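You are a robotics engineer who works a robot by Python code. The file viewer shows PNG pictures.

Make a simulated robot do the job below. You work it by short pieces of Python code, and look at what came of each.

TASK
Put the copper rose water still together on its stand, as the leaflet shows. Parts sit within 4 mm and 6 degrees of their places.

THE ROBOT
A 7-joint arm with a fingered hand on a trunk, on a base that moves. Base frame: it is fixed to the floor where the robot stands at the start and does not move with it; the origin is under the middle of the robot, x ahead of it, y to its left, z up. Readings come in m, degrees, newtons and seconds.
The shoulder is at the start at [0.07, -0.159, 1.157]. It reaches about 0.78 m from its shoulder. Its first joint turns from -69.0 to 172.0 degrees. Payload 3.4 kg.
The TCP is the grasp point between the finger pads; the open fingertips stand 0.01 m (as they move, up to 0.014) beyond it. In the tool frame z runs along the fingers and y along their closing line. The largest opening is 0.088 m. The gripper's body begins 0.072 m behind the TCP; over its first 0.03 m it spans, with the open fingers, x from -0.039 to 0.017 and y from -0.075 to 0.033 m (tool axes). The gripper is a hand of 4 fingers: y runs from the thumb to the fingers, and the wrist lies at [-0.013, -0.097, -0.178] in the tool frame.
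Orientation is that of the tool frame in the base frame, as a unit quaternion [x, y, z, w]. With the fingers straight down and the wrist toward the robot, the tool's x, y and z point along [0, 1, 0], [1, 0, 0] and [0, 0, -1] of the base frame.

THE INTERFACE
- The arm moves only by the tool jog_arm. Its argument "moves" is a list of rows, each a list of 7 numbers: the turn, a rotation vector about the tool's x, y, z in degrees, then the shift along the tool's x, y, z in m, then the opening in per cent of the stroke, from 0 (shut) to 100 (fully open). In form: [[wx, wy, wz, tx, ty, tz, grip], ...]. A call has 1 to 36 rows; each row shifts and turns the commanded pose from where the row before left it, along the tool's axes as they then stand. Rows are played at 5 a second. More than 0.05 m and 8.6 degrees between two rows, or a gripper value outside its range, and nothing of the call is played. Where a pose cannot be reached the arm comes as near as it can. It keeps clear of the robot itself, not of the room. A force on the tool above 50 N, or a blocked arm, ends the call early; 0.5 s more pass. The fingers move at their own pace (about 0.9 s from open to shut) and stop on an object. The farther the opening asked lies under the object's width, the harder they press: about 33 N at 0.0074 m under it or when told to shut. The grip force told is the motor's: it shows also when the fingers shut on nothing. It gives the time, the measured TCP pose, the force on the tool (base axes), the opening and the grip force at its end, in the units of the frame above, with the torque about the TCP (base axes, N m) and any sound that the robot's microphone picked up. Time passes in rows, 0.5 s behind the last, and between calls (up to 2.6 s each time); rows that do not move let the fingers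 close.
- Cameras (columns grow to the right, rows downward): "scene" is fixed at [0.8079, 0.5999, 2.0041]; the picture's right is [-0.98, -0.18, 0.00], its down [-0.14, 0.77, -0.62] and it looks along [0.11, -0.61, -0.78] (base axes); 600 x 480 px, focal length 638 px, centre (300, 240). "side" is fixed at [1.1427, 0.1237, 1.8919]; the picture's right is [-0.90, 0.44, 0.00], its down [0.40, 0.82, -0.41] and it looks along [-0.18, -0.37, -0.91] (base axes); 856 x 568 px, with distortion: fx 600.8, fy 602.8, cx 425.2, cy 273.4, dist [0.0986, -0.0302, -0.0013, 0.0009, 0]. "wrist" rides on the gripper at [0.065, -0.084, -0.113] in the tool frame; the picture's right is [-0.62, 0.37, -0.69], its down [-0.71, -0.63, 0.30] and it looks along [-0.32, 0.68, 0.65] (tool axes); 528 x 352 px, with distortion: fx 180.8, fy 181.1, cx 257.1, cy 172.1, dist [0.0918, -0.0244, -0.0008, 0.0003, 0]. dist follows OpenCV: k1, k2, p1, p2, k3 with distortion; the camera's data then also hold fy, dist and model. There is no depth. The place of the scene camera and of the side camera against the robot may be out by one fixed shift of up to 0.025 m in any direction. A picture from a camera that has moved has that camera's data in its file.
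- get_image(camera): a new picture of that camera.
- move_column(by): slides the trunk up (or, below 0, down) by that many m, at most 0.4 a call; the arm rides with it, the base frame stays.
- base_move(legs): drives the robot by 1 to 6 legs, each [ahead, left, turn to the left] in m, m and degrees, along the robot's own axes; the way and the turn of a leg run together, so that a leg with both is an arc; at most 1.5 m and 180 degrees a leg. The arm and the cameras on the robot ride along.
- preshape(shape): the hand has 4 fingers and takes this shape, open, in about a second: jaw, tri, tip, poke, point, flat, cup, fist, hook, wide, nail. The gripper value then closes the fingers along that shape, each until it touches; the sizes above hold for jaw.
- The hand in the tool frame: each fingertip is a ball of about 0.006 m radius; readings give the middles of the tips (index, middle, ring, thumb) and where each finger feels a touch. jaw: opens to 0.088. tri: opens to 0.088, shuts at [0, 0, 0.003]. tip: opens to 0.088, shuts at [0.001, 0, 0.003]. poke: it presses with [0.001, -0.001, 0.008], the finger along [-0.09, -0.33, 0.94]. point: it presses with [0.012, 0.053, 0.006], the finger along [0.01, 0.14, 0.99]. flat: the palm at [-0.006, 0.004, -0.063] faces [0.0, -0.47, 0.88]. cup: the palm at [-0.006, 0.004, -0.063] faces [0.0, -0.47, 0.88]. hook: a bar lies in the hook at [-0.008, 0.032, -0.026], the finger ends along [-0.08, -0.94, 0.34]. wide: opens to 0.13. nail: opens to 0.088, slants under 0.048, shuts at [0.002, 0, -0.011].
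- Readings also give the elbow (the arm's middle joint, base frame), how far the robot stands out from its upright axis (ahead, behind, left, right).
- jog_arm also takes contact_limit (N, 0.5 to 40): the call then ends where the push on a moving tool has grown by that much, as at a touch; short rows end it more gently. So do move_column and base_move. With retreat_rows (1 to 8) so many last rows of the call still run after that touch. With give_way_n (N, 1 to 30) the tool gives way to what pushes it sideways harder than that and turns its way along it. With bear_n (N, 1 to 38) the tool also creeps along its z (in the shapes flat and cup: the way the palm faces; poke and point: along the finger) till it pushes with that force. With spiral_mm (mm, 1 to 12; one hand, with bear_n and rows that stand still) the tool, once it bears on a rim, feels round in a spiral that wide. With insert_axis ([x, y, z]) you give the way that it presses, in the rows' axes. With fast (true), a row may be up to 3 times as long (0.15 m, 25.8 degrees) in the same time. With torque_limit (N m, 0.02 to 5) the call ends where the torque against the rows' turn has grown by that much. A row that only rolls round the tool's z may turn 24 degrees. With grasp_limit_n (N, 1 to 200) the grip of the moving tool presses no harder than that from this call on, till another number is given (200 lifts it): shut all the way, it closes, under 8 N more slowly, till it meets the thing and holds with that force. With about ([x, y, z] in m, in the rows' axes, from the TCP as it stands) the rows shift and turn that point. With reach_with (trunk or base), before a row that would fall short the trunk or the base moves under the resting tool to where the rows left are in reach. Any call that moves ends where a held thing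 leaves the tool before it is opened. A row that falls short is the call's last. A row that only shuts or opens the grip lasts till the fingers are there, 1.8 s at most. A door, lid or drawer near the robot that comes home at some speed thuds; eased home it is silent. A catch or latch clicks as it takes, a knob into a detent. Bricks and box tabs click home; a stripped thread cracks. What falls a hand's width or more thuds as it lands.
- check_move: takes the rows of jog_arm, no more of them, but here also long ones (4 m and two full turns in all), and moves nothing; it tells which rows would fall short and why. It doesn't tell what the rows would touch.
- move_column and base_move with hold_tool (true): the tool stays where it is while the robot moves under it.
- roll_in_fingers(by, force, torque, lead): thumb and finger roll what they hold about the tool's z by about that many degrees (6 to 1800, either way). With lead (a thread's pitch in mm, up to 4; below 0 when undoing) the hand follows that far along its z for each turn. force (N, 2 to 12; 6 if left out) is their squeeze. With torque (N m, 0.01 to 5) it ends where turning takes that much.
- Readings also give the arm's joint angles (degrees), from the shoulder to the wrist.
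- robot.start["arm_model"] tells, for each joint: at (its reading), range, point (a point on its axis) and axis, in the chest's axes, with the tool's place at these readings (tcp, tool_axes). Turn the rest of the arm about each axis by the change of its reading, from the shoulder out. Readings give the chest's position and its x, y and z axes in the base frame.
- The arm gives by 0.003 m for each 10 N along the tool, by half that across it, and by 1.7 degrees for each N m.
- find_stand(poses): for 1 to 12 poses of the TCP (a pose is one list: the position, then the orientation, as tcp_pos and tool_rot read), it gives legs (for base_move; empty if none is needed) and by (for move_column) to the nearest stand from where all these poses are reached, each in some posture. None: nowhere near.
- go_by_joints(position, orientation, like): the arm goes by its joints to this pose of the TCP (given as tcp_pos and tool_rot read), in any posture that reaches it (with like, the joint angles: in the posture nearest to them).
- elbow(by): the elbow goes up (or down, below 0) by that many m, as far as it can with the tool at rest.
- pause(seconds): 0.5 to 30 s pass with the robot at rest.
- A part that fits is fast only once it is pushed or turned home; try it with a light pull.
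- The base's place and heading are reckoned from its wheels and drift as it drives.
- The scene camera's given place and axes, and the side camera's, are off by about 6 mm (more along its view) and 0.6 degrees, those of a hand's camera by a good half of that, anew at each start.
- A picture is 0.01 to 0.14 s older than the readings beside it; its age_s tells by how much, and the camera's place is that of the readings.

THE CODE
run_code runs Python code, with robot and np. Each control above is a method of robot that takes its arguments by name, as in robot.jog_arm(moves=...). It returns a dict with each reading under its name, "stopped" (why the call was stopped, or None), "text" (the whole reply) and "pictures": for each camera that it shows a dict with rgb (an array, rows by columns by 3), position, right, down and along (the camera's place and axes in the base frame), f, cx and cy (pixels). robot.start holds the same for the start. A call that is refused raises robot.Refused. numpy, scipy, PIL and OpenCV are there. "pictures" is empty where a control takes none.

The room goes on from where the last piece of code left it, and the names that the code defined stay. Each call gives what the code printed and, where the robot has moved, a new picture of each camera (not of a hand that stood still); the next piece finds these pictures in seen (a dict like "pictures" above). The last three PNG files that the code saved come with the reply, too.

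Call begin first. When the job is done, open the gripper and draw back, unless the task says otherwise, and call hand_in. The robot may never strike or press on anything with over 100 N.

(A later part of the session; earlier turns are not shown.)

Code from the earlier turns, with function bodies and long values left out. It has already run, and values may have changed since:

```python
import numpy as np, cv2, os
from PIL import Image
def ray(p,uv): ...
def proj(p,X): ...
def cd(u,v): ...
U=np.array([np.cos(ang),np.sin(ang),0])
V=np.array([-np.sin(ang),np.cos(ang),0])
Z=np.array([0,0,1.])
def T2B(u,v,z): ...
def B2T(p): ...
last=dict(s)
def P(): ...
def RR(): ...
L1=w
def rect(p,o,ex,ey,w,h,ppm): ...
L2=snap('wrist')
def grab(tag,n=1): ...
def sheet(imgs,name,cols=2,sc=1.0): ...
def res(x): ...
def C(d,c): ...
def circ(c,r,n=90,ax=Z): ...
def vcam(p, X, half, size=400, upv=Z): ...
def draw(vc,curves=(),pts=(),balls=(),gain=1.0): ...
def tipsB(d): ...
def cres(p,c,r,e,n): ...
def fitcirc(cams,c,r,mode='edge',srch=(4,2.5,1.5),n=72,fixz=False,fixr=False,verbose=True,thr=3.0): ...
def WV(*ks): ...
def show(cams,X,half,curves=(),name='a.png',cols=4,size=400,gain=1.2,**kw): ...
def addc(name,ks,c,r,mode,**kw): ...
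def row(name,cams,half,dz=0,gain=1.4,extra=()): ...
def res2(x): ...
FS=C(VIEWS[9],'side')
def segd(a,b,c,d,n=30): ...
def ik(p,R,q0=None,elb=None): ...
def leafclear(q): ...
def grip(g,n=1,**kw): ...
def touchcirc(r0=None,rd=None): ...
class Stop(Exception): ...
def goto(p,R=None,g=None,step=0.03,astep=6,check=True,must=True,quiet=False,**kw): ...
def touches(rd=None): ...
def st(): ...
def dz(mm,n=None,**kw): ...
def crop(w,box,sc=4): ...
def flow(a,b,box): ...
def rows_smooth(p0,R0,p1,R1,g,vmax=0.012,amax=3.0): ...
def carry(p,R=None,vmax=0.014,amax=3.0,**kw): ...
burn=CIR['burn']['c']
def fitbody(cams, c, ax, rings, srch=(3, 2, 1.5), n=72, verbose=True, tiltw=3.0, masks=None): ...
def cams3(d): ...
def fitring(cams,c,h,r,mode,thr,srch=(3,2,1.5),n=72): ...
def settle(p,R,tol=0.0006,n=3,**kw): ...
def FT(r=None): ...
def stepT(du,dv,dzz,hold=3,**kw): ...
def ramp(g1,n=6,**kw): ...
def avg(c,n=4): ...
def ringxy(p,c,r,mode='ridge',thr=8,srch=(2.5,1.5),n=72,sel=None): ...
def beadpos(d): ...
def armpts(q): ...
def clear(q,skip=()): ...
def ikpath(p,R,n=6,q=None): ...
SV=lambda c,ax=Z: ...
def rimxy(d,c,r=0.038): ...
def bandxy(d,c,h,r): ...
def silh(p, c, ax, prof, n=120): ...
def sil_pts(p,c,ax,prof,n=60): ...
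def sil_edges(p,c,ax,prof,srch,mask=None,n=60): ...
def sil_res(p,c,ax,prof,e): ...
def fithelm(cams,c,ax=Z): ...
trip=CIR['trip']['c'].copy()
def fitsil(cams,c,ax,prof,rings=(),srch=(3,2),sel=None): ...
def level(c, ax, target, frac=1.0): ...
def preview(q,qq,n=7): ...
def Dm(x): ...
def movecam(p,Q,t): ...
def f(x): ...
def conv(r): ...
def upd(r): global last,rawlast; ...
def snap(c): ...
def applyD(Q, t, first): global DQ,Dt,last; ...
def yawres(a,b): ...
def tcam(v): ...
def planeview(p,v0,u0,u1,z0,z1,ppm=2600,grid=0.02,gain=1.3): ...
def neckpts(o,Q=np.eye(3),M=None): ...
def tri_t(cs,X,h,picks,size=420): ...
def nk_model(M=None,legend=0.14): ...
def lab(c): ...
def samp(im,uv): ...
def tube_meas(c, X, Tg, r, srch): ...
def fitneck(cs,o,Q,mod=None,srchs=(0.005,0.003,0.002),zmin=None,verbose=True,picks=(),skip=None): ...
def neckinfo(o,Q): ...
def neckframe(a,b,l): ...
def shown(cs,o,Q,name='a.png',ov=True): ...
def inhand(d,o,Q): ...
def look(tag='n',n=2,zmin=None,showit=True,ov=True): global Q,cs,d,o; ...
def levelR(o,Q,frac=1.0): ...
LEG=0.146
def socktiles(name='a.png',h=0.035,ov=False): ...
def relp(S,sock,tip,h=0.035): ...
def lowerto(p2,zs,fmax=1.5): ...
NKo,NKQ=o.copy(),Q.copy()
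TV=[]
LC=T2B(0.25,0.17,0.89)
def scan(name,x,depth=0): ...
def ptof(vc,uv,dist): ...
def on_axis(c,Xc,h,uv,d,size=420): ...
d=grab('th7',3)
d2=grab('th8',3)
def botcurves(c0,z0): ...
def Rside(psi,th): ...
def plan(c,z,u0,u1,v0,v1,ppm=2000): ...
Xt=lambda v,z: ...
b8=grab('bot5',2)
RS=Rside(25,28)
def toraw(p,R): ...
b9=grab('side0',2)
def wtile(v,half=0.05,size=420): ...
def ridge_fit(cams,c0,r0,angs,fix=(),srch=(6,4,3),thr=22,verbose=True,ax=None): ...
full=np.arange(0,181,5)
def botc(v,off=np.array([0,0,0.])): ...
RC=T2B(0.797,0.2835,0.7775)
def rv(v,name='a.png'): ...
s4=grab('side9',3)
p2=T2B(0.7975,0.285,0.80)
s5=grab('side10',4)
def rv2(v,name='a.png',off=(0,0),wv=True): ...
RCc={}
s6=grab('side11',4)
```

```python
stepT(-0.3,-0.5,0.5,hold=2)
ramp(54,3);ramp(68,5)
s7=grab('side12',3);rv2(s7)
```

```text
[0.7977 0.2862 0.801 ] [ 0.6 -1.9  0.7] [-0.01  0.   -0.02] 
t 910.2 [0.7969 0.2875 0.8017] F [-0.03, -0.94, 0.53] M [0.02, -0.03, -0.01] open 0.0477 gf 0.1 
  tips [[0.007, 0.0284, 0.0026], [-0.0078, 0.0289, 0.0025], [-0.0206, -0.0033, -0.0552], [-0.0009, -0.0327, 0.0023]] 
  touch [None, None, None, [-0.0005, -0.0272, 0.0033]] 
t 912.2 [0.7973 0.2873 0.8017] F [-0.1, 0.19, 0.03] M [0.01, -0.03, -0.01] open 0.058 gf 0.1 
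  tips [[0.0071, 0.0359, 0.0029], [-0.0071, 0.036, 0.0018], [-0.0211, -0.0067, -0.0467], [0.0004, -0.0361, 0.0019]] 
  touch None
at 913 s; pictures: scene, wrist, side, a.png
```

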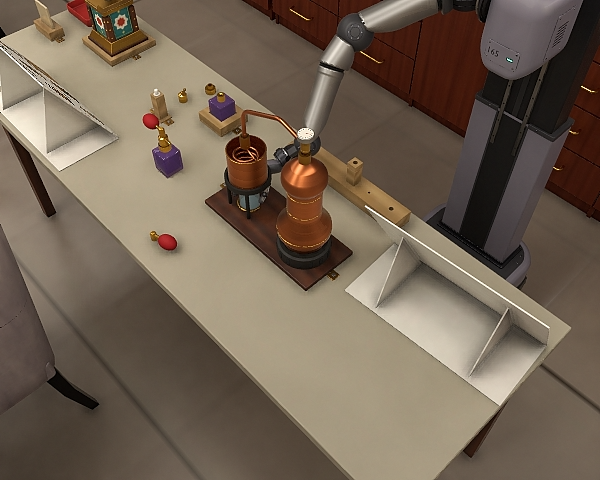

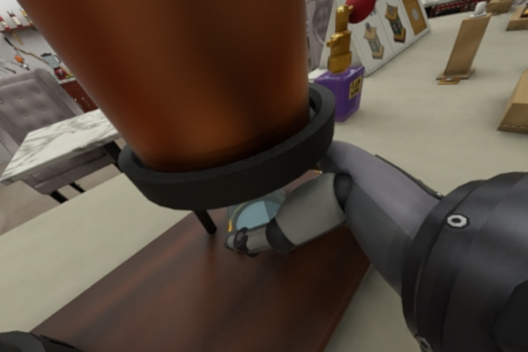

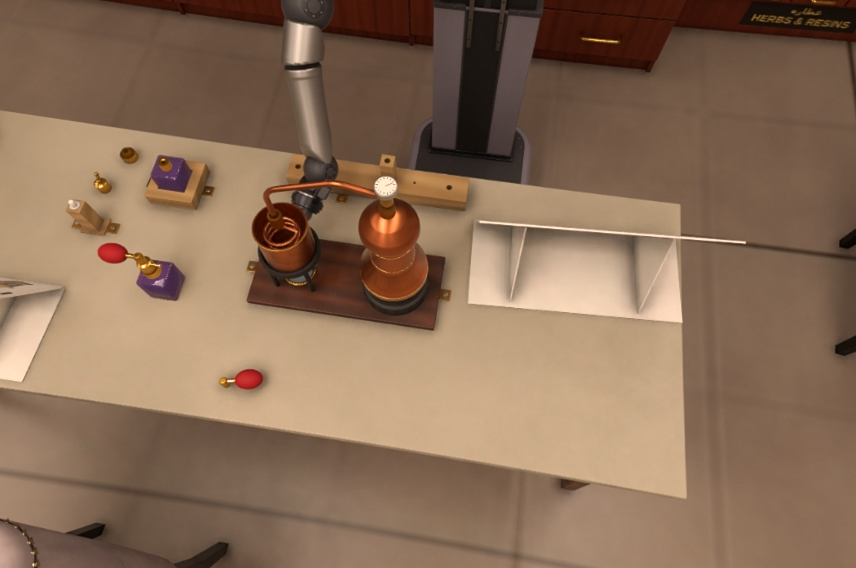

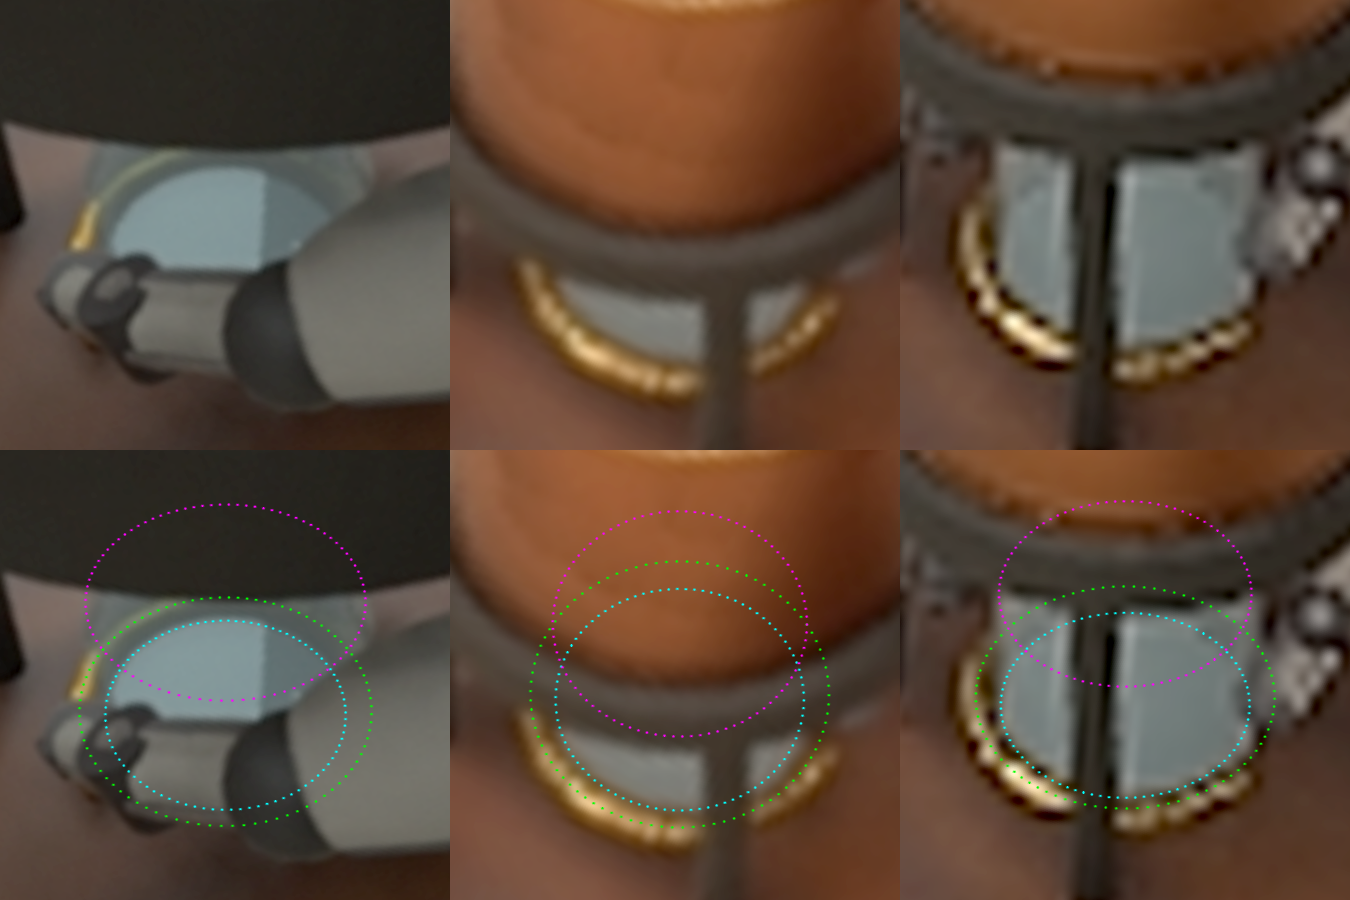

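```python
fh=RS[:,2]*[1,1,0];fh/=np.linalg.norm(fh)
p0=P().copy()
goto(p0-0.012*fh-0.002*RS[:,1]+0.002*Z,RS,step=0.003,contact_limit=2.5)
ramp(76,2)
goto(p0-0.045*fh-0.002*RS[:,1]+0.012*Z,RS,step=0.005,contact_limit=3)
goto(p0-0.10*fh+0.04*Z,RS,step=0.008)
e1=grab('end1',3)
goto(T2B(0.84,0.13,0.86),RS,step=0.012)
e2=grab('end2',3)
rv2(e1);rv2(e2,'b.png')
```

```text
at [0.8005 0.2755 0.8022] err mm [0.1 0.  1.5] deg 0.3 stop None F [0.0, 0.7, -0.1] 
t 915.8 [0.8004 0.2755 0.802 ] F [0.13, -0.06, -0.07] M [0.02, 0.0, 0.0] open 0.0659 gf 0.1 
  tips [[0.0072, 0.0392, 0.0032], [-0.0064, 0.039, 0.0022], [-0.0211, -0.0067, -0.0467], [0.0003, -0.0399, 0.002]] 
  touch None 
at [0.8129 0.2445 0.8144] err mm [ 2.   0.  -0.7] deg 0.5 stop None F [0.4, -0.4, 0.2] 
at [0.8408 0.1985 0.8408] err mm [-2.  -0.8  0.9] deg 0.5 stop None F [0.3, -0.4, 0.0] 
at [0.8391 0.1291 0.8604] err mm [ 1.3  0.3 -0.4] deg 0.4 stop None F [0.4, -0.1, -0.1]
at 923 s; pictures: scene, wrist, side, a.png, b.png
```

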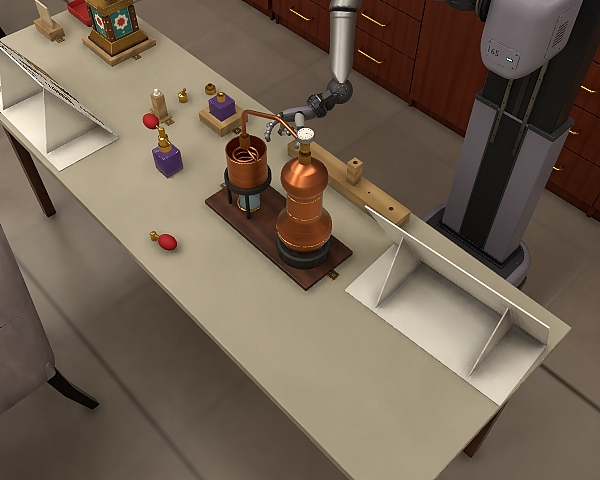

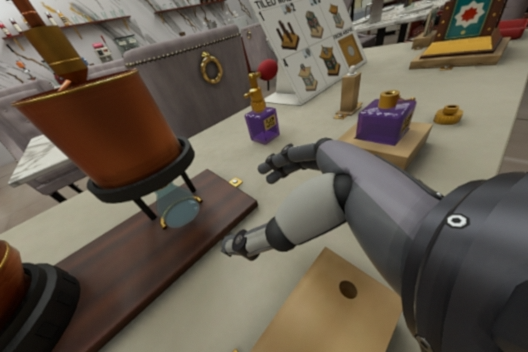

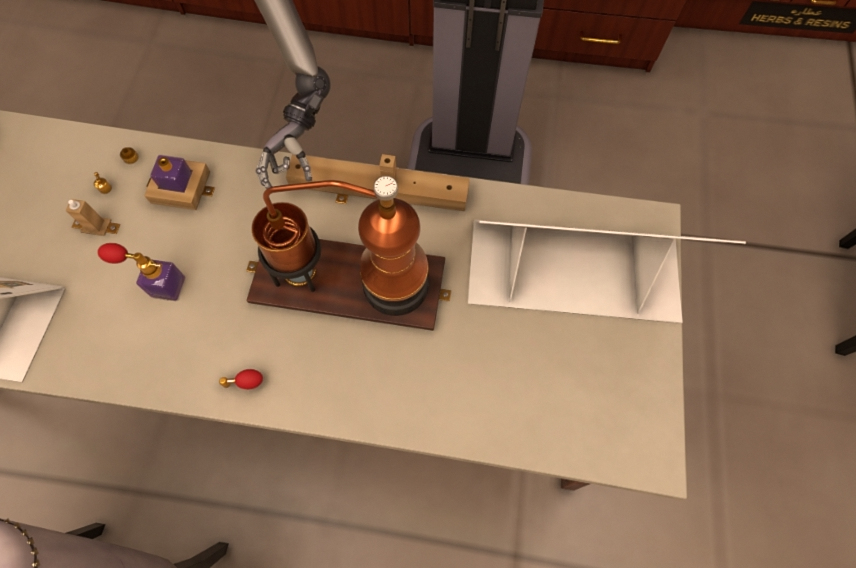

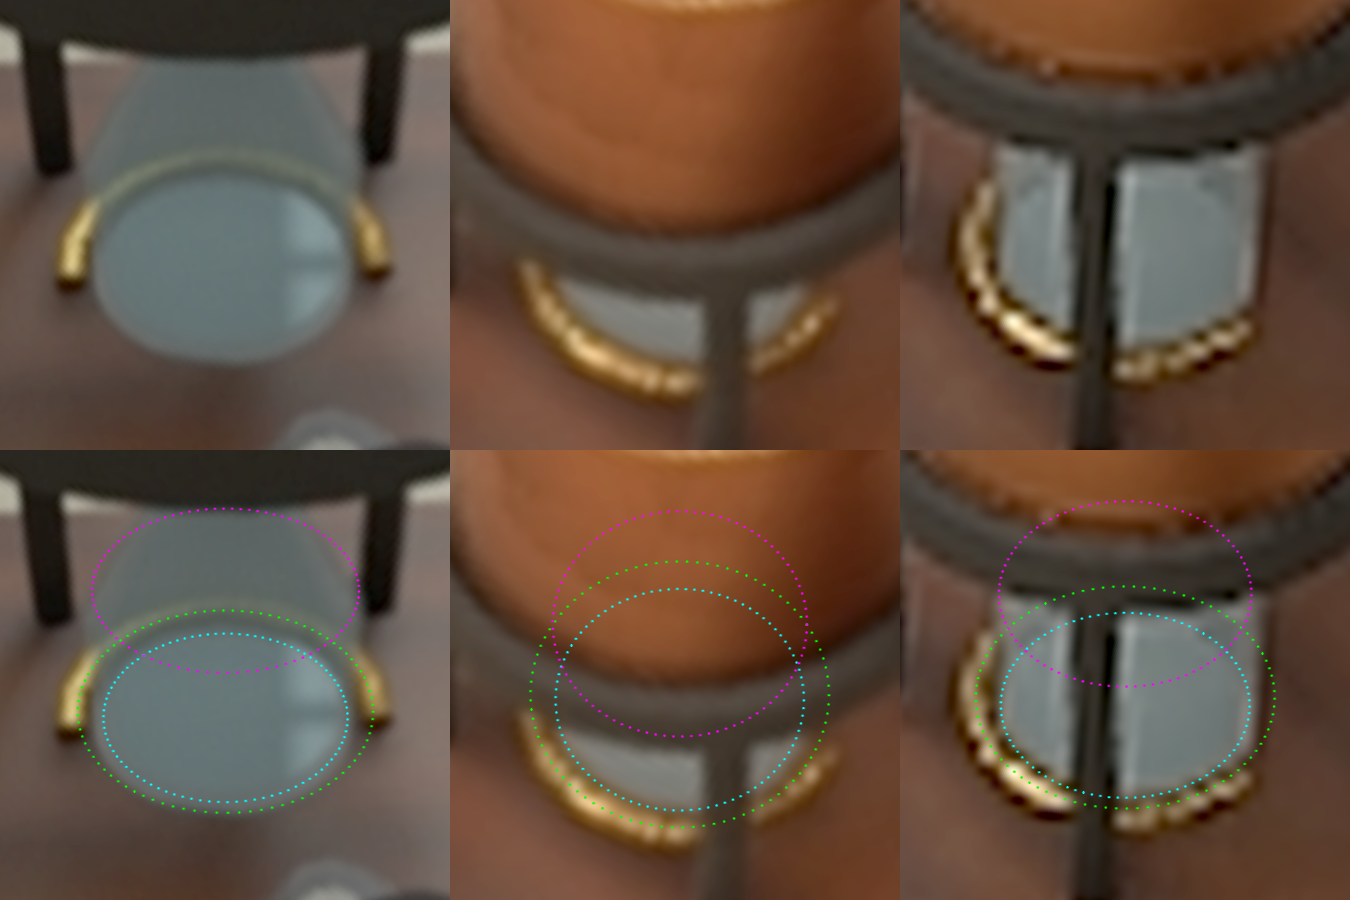

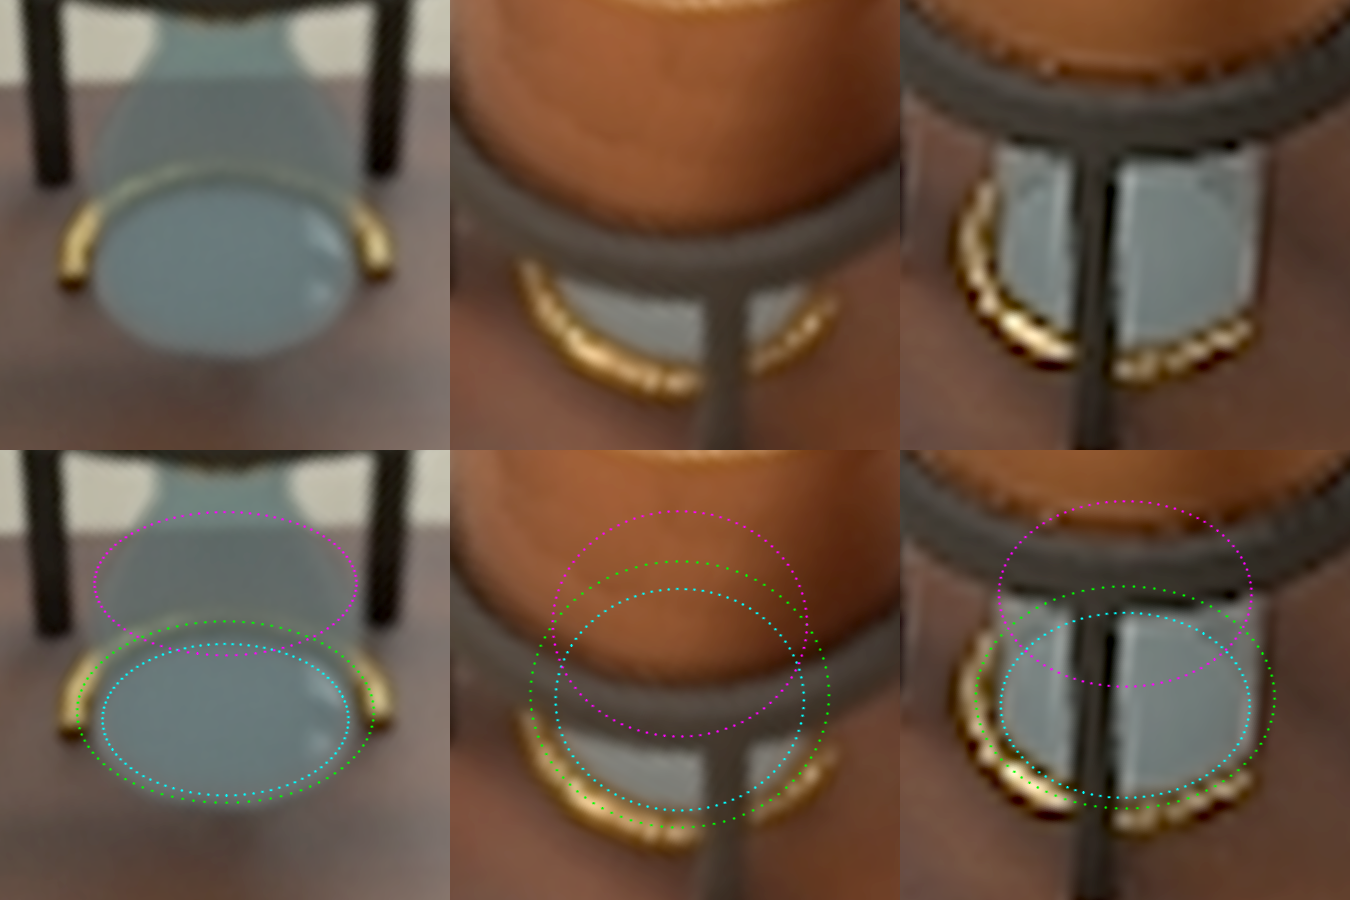

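```python
EV=[]
for p,R in [(T2B(0.80,0.10,0.93),Rside(40,15)),(T2B(0.74,0.12,1.03),Rside(45,5))]:
    try:
        goto(p,R,step=0.015,astep=4);EV.append(grab('end',3));print(last['joint angles'],B2T(np.array(EV[-1]['wrist']['position'])))
    except Stop as ex: print(ex)
print('burn',B2T(np.array(burn)) if np.size(burn)==3 else burn,'trip',trip)
sheet([draw(vcam(C(v,'wrist'),T2B(0.695,0.284,0.96),0.24,800),gain=1.3) for v in EV],'a.png',2)
zm=lambda X,p:np.where(p[:,0]<0.005,X[:,2]>1.10,X[:,2]>1.015)
for v in (TV[0],d2,EV[-1]):
    fitneck([C(v,'side'),C(v,'scene')],NKo,NKQ,mod=nk_model(legend=LEG),zmin=zm)
```

```text
at [0.802 0.099 0.929] err mm [-1.1  2.   1. ] deg 0.4 stop None F [-0.5, 0.2, -0.1] 
[84.1, 86.7, 44.4, 112.2, -63.2, 45.7, 47.0] [ 0.7965 -0.0245  1.0205]
at [0.7394 0.1203 1.0307] err mm [ 0.3 -0.5 -0.7] deg 0.2 stop None F [-0.4, -1.0, 0.3] 
[92.4, 90.5, 50.4, 124.1, -56.4, 40.5, 40.3] [ 0.756  -0.0134  1.1054]
burn [0.5944 0.2841 0.8207] trip [ 1.1556 -0.4661  0.8786]
n [42, 45] med res 0.46
tee [0.5951 0.2831 1.1311] spig [0.594  0.2837 1.0671] leg [0.7925 0.2843 0.9817] pitch(tee up) 1.0 roll(top +v) -0.6 yaw -0.1
n [47, 43] med res 0.49
tee [0.594  0.2817 1.1308] spig [0.5933 0.2857 1.0669] leg [0.7922 0.2864 0.9823] pitch(tee up) 0.7 roll(top +v) -3.6 yaw -1.3
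n [47, 37] med res 0.37
tee [0.5931 0.2778 1.1283] spig [0.5933 0.28   1.0644] leg [0.7935 0.2845 0.9832] pitch(tee up) -0.2 roll(top +v) -2.0 yaw 0.5
at 928 s; pictures: scene, wrist, side, a.png
```

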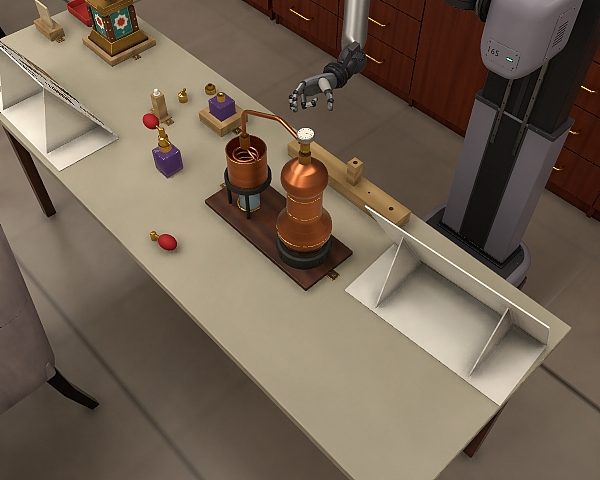

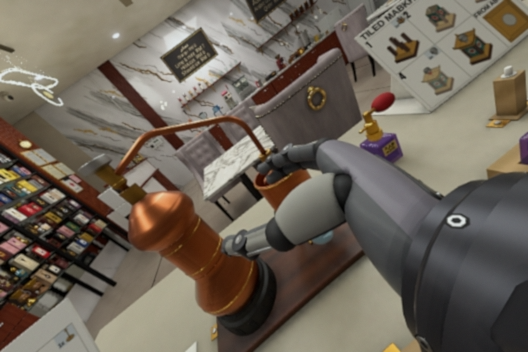

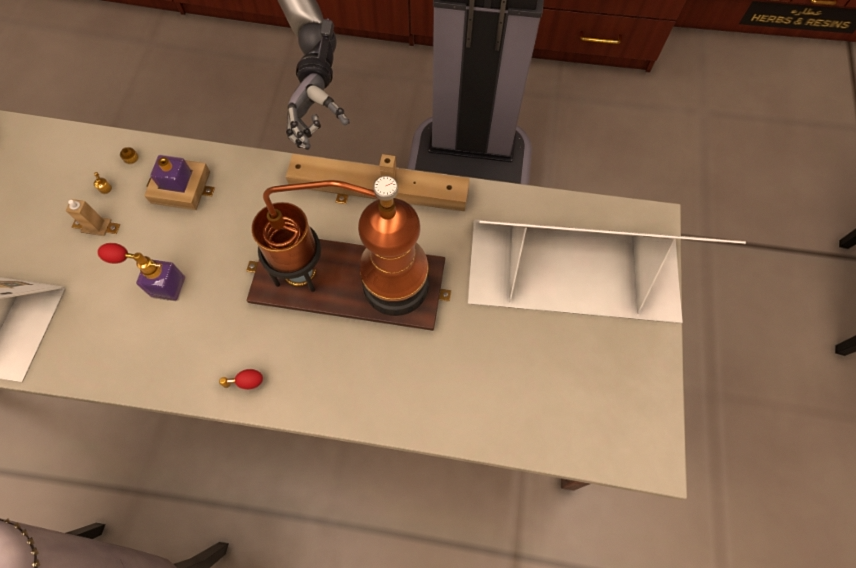

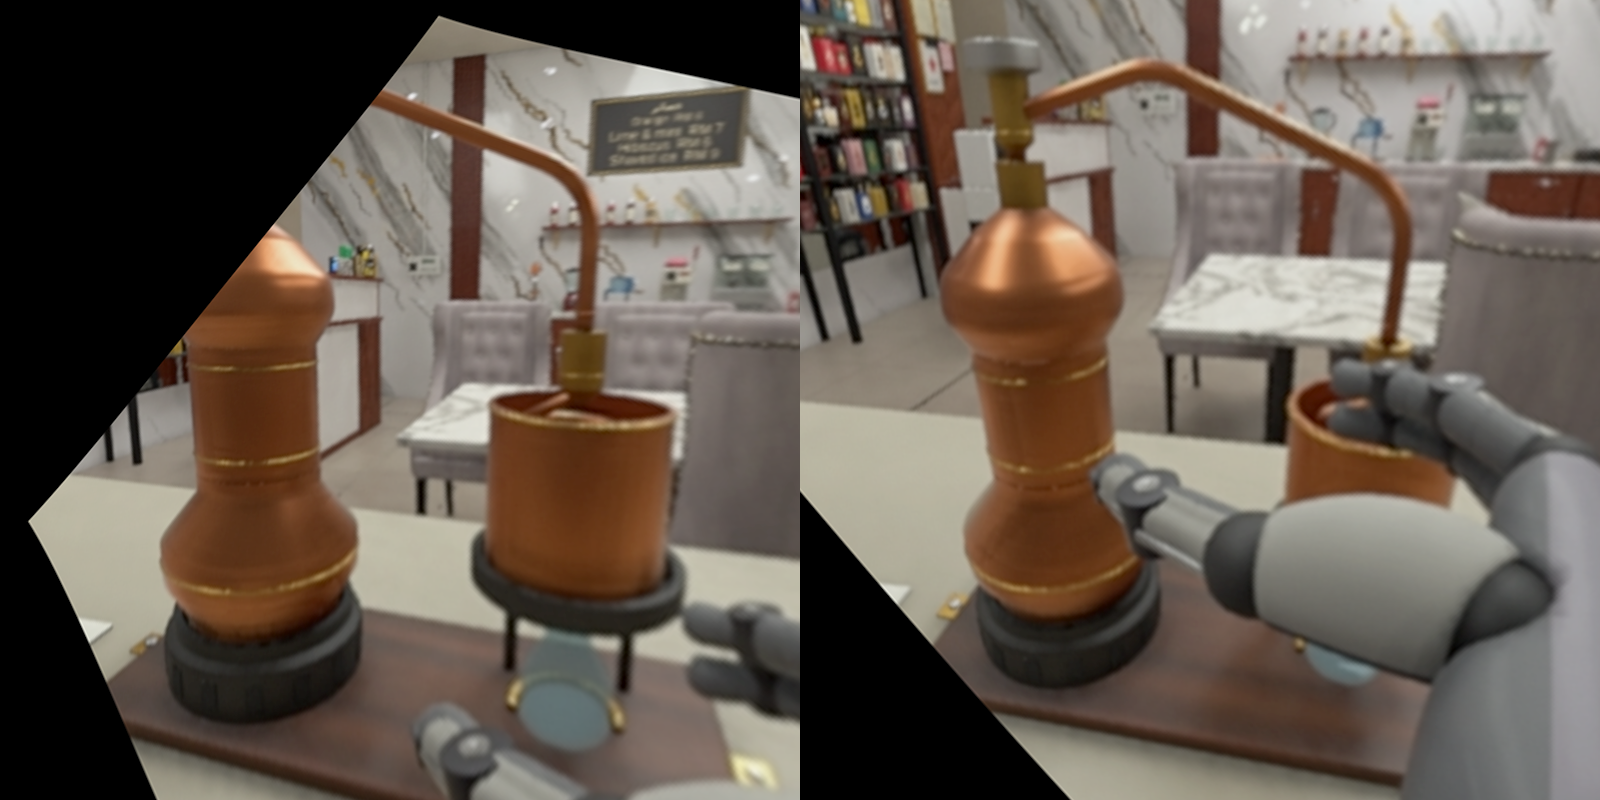

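```python
st()
v=EV[-1]
vc=vcam(L1,LC,0.22,700)
lf=vcam(L1,ptof(vc,(100,605),0.3),0.022,500)['rgb'];lf=np.clip((lf.astype(float)-30)*1.7,0,255).astype(np.uint8)
t=[lf,draw(vcam(C(d2,'wrist'),T2B(0.594,0.284,1.11),0.055,500),gain=1.3),draw(vcam(C(v,'wrist'),T2B(0.594,0.284,1.11),0.055,500),gain=1.3)]
t+=[draw(vcam(C(x,'side'),T2B(0.66,0.284,1.11),0.09,500),gain=1.3) for x in(TV[0],v)]+[draw(vcam(C(v,'scene'),T2B(0.594,0.284,1.11),0.055,500),gain=1.3)]
sheet(t,'a.png',3)
# image shifts in the fixed cameras since the neck was released
for cn in('side','scene'):
    for nm,X_,w in[('tube',T2B(0.74,0.284,1.112),9),('helm',T2B(0.594,0.30,1.04),16),('coil socket',T2B(0.794,0.284,1.0),9),('pot',T2B(0.594,0.33,0.86),14)]:
        u_,v_=proj(C(v,cn),X_)[0].round().astype(int)
        try: print(cn,nm,flow(TV[0][cn],v[cn],(u_-w,v_-w,u_+w,v_+w)).round(2))
        except Exception as ex: print(cn,nm,'no fit')
for ws in([d2],[v],[d2,v,EV[0]]):
    fitneck([C(x,'wrist') for x in ws]+[C(v,'side'),C(v,'scene')],NKo,NKQ,mod=nk_model(legend=LEG),zmin=zm)
```

```text
t 928.3 [0.7394 0.1204 1.0305] F [-0.31, 0.34, 0.39] M [-0.02, 0.01, 0.0] open 0.0659 gf 0.0 
  tips [[0.0072, 0.0392, 0.0032], [-0.0064, 0.039, 0.0022], [-0.0211, -0.0067, -0.0467], [0.0003, -0.0399, 0.002]] 
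  touch None 
side tube no fit
side helm [-0.02 -0.36]
side coil socket [-0.01 -0.11]
side pot [-0.02 -0.01]
scene tube [-0.31 -1.1 ]
scene helm [ 0.09 -0.15]
scene coil socket [ 0.11 -0.01]
scene pot [0.09 0.07]
n [35, 46, 33] med res 0.72
tee [0.5949 0.2827 1.1372] spig [0.5931 0.2815 1.0733] leg [0.7907 0.2814 0.9857] pitch(tee up) 1.6 roll(top +v) 1.0 yaw 0.4
n [25, 41, 43] med res 0.53
tee [0.5941 0.2822 1.132 ] spig [0.593  0.2858 1.0681] leg [0.7916 0.286  0.9827] pitch(tee up) 0.9 roll(top +v) -3.2 yaw -1.2
n [21, 21, 25, 42, 42] med res 0.52
tee [0.5947 0.2816 1.1315] spig [0.5936 0.2847 1.0676] leg [0.7921 0.2852 0.9819] pitch(tee up) 1.0 roll(top +v) -2.8 yaw -1.0
at 928 s; pictures: a.png
```

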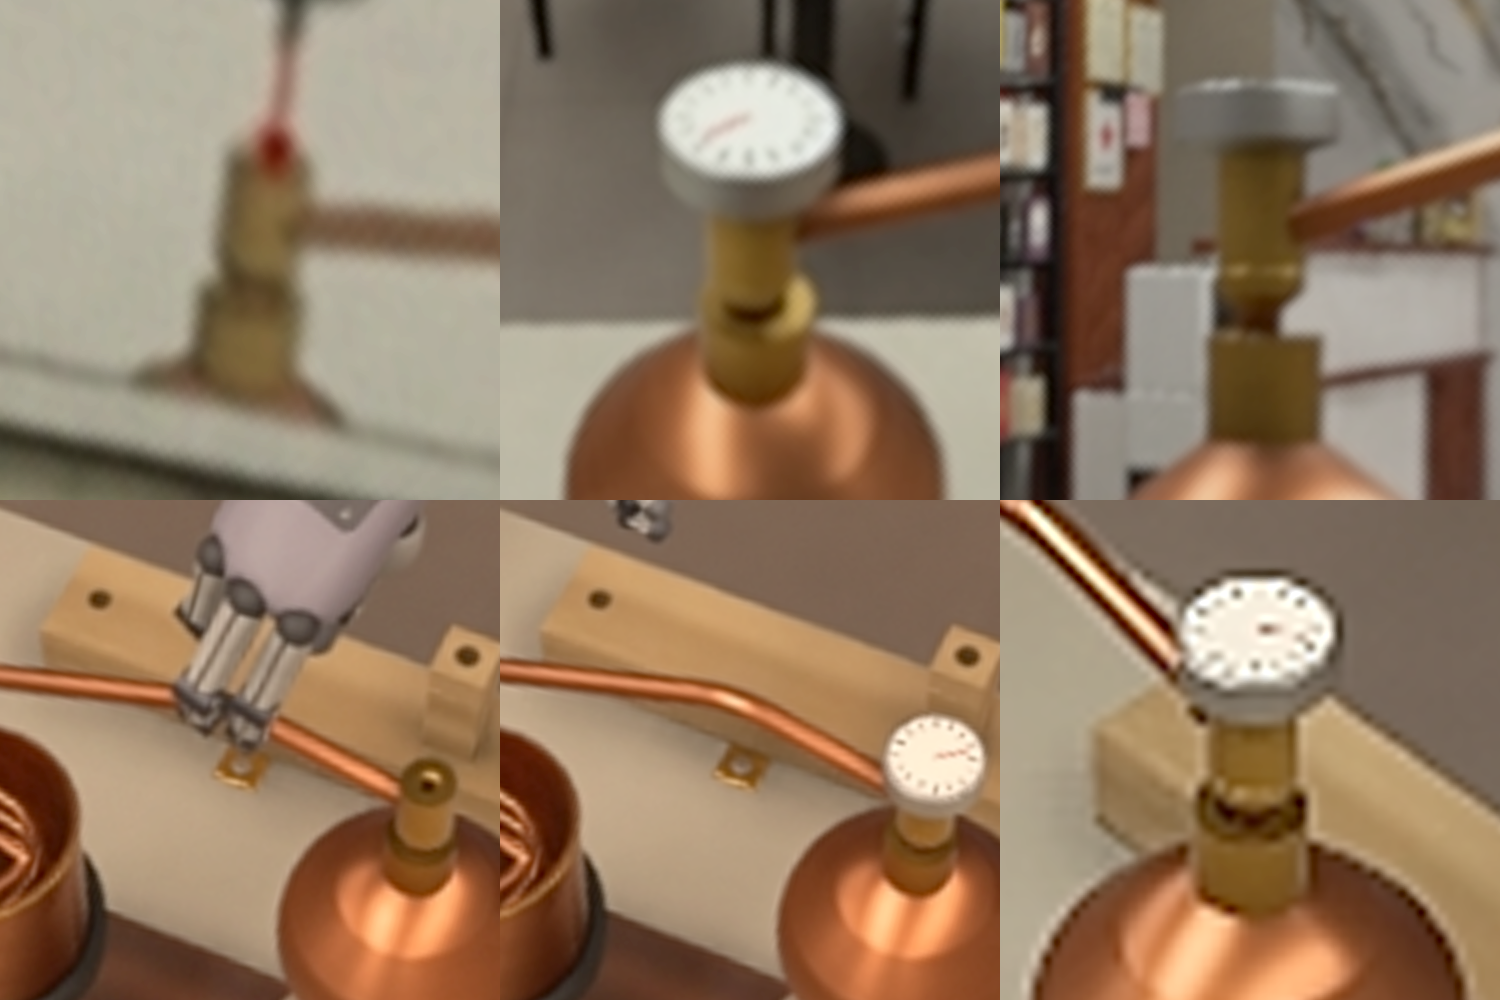

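```python
for nm in('L1','L2','W0'):
    x=globals()[nm];print(nm,x['rgb'].shape,B2T(np.array(x['position'])))
sheet([cv2.resize(L1['rgb'],None,fx=2,fy=2,interpolation=cv2.INTER_CUBIC),cv2.resize(L2['rgb'],None,fx=2,fy=2,interpolation=cv2.INTER_CUBIC)],'a.png',1)
vc9=vcam(L1,ptof(vc,(100,575),0.3),0.075,1000)
Image.fromarray(np.clip((vc9['rgb'].astype(float)-30)*1.7,0,255).astype(np.uint8)).save('b.png')
```

```text
L1 (352, 528, 3) [ 0.1733 -0.116   1.0262]
L2 (352, 528, 3) [0.2512 0.0548 1.0563]
W0 (352, 528, 3) [ 0.0568 -0.1675  1.1279]
at 928 s; pictures: a.png, b.png
```

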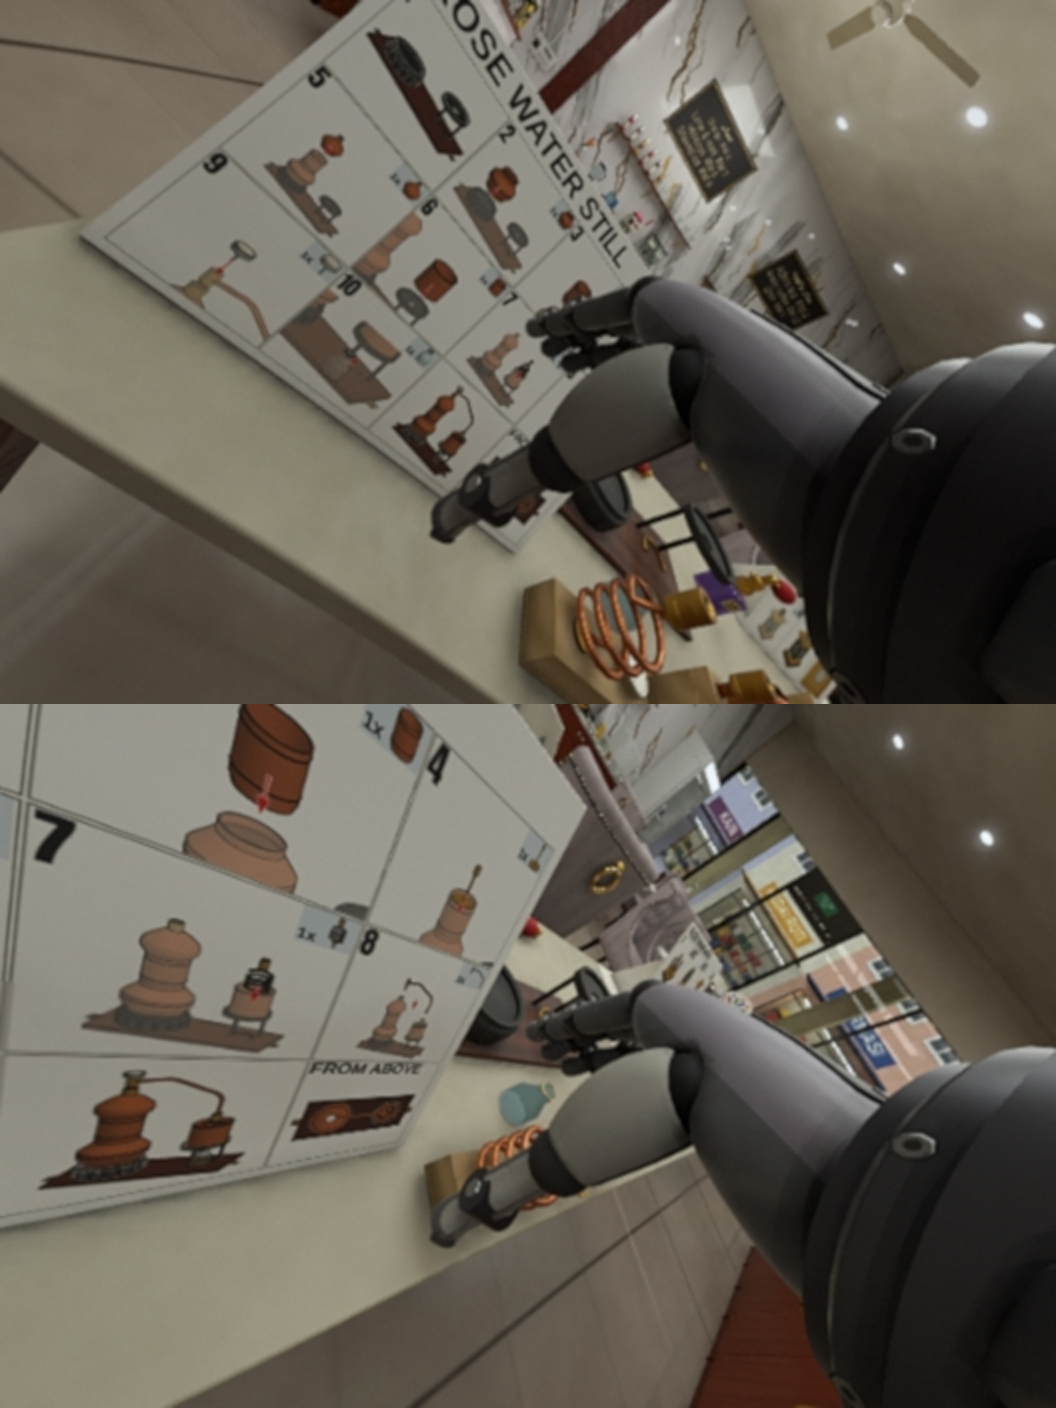

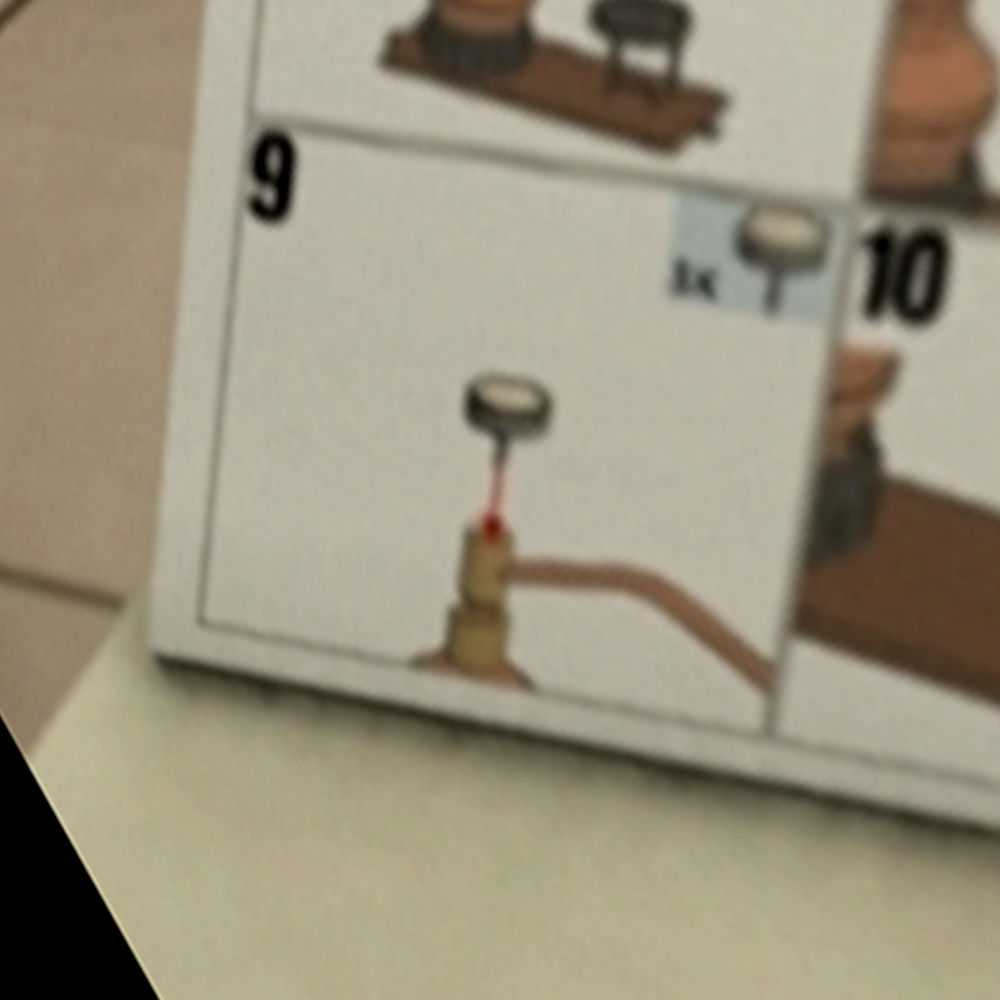

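```python
def flatten(c,vcx,corn,W=900):
    rs=np.array([ray(vcx,p)[1] for p in corn]);A=np.c_[rs[0],-rs[1],rs[2],-rs[3]];lam=np.linalg.svd(A)[2][-1];lam*=0.3/lam.mean()
    Pp=np.array(c['position'])+rs*lam[:,None];ex=Pp[1]-Pp[0];ey=Pp[3]-Pp[0];w,h=np.linalg.norm(ex),np.linalg.norm(ey)
    print('aspect %.3f'%(w/h),'angle %.1f'%np.degrees(np.arccos(ex@ey/w/h)))
    return rect(c,Pp[0],ex/w,ey/h,w,h,W/w)
f9=flatten(L1,vc9,[(250,118),(858,208),(770,738),(200,622)])
f9=np.clip((f9.astype(float)-30)*1.7,0,255).astype(np.uint8)
big=cv2.resize(f9[int(f9.shape[0]*0.33):,300:900],None,fx=1.8,fy=1.8,interpolation=cv2.INTER_CUBIC)
Image.fromarray(big).save('a.png');print(big.shape)
# my still from a like angle (about 25 degrees above)
print('d2 elevation',np.degrees(np.arcsin(((np.array(C(d2,'wrist')['position'])-T2B(0.594,0.284,1.11))/np.linalg.norm(np.array(C(d2,'wrist')['position'])-T2B(0.594,0.284,1.11)))[2])))
im=planeview(C(EV[-1],'wrist'),0.284,0.55,0.69,1.04,1.16,ppm=6000,grid=0.01)
Image.fromarray(im).save('b.png')
```

```text
aspect 1.153 angle 89.7
(941, 1080, 3)
d2 elevation 43.345593058939144
at 928 s; pictures: a.png, b.png
```

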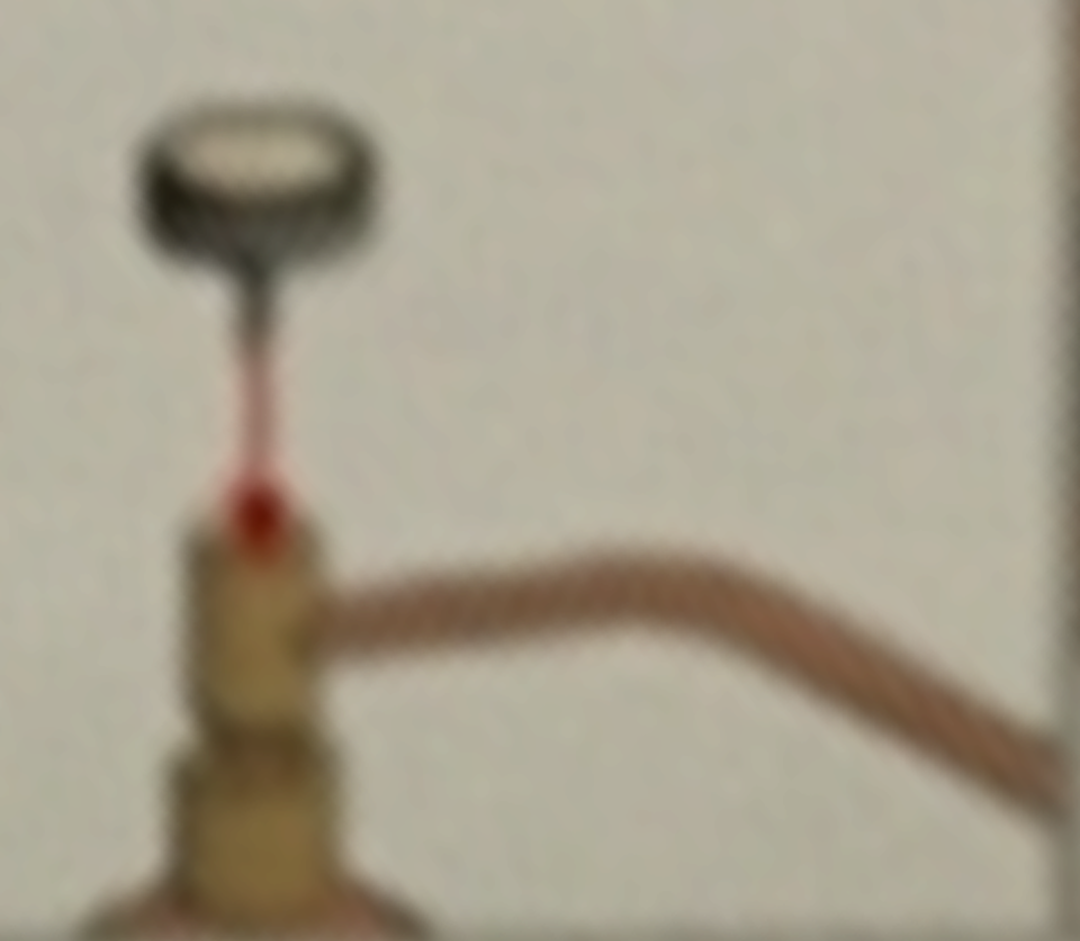

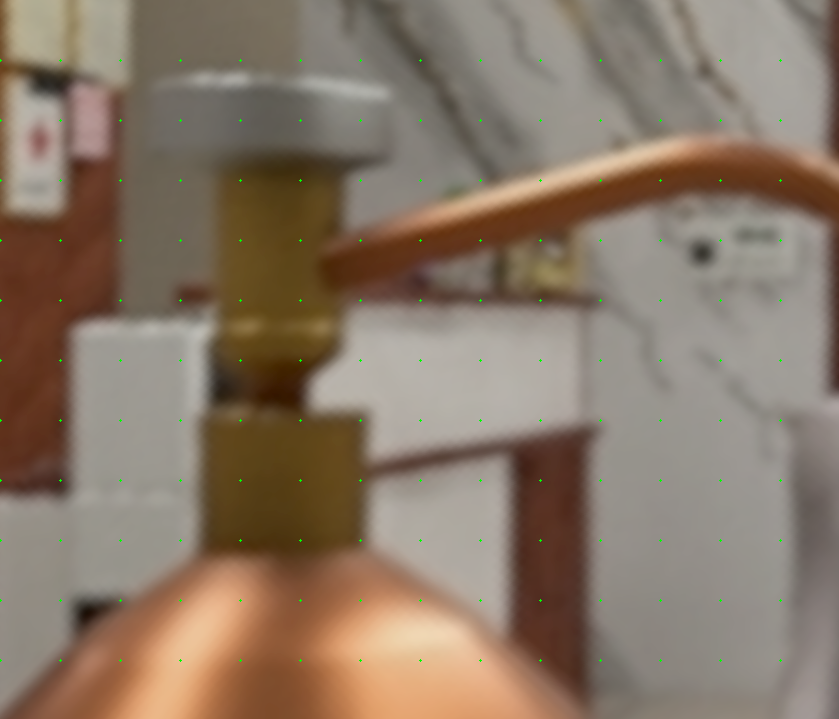

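```python
print(d['tag'],d2['tag'])
X=T2B(0.594,0.285,1.125)
cc=[C(d,'wrist'),C(d2,'wrist'),C(d2,'side'),C(d2,'scene')]
dl,e=tri_t(cc,X,0.045,[(215,163),(211,135),(226,145),(222,135)]);print('dial',B2T(dl),e)
dl2,e=tri_t(cc[2:],X,0.045,[(226,145),(222,135)]);print('dial fixed cams',B2T(dl2),e)
ax0=T2B(0.5944,0.2841,0)
ringsm=[circ(ax0+Z*z,r) for z,r in[(1.146,0.018),(1.095,0.013),(1.072,0.013),(1.034,0.05),(0.8207,0.062)]]
v=EV[-1]
sheet([draw(vcam(C(x,c),T2B(0.594,0.284,1.09),0.075,520),ringsm[:4],gain=1.3) for x,c in[(d,'wrist'),(d2,'wrist'),(v,'wrist'),(v,'side'),(v,'scene')]],'a.png',3)
```

```text
th7 th8
dial [0.5928 0.2822 1.1467] [0.3 1.4 1.5 0.8]
dial fixed cams [0.5915 0.283  1.1478] [0.8 0.8]
at 928 s; pictures: a.png
```

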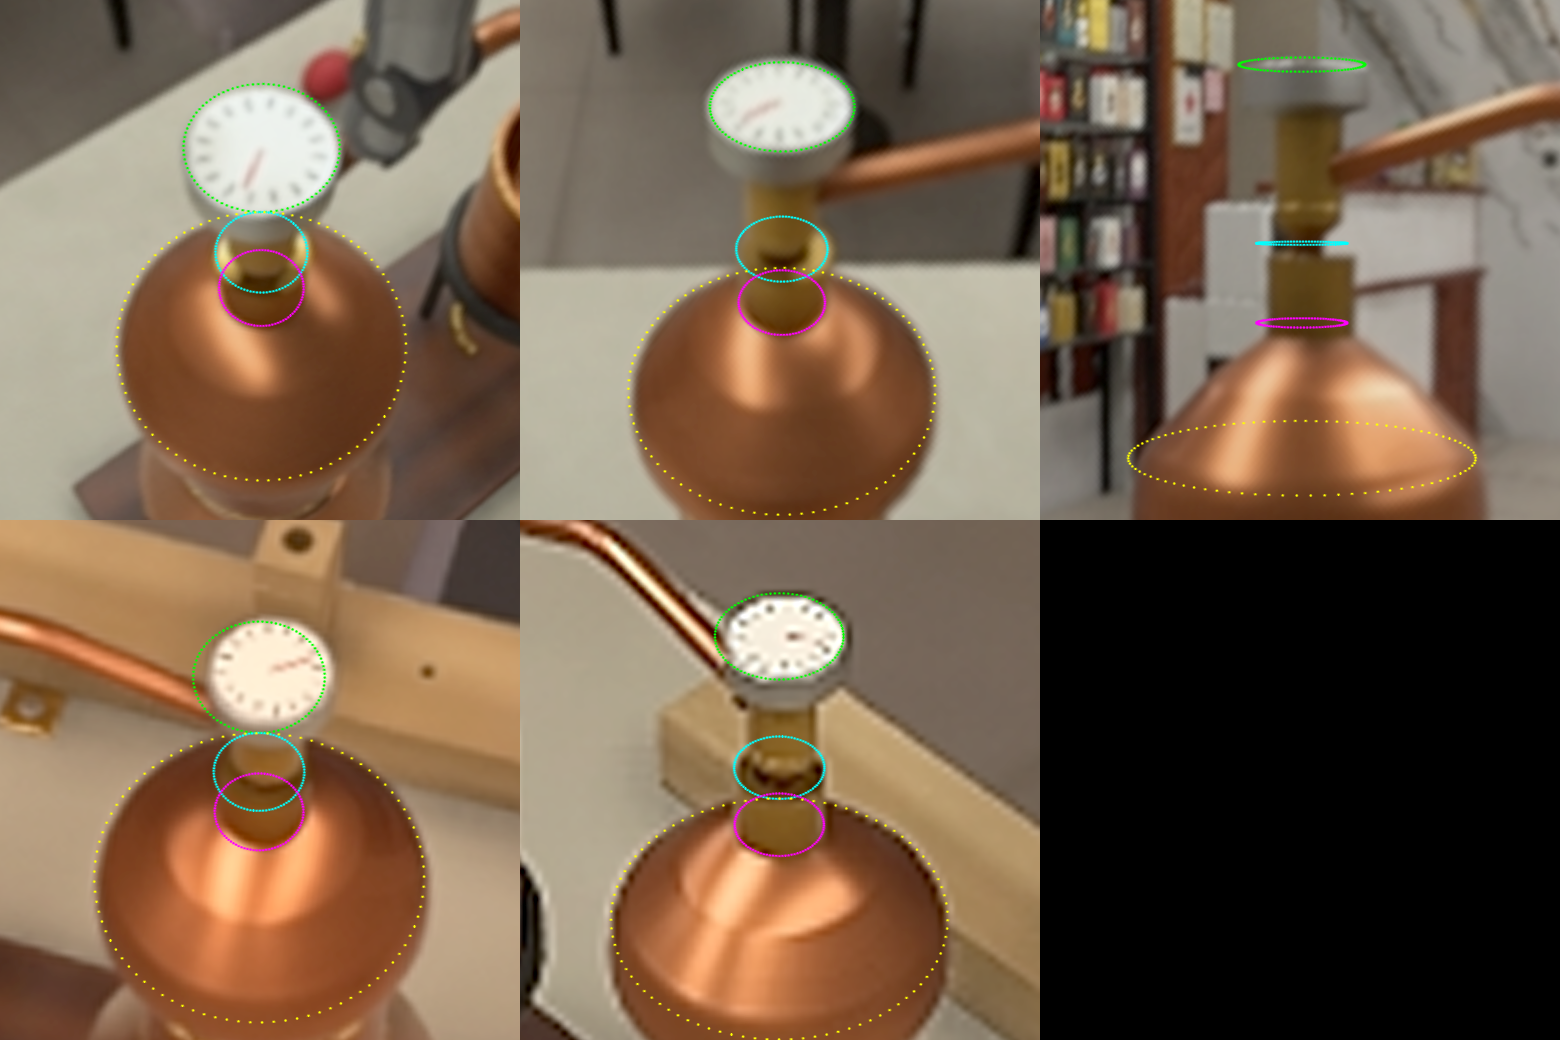

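```python
try: goto(T2B(0.84,0.05,1.03),RR(),step=0.015)
except Stop as ex: print(ex)
ramp(100,2)
upd(robot.pause(seconds=3))
F_=grab('final',2)
sheet([FS['rgb'],F_['side']['rgb']],'a.png',1)
sheet([draw(vcam(C(F_,c),T2B(0.70,0.284,0.95),0.24,700),gain=1.2) for c in('scene','side')],'b.png',2)
```

```text
at [0.8413 0.0498 1.0312] err mm [-0.9  0.9 -1.2] deg 0.0 stop None F [0.1, 0.6, 1.6] 
t 933.1 [0.8413 0.0498 1.0306] F [0.16, 0.08, -0.07] M [0.01, -0.03, 0.01] open 0.088 gf 0.1 
  tips [[0.0066, 0.0486, 0.0022], [-0.0068, 0.0487, 0.0026], [-0.0211, -0.0067, -0.0467], [0.0006, -0.0503, 0.0007]] 
  touch None
at 937 s; pictures: scene, wrist, side, a.png, b.png
```

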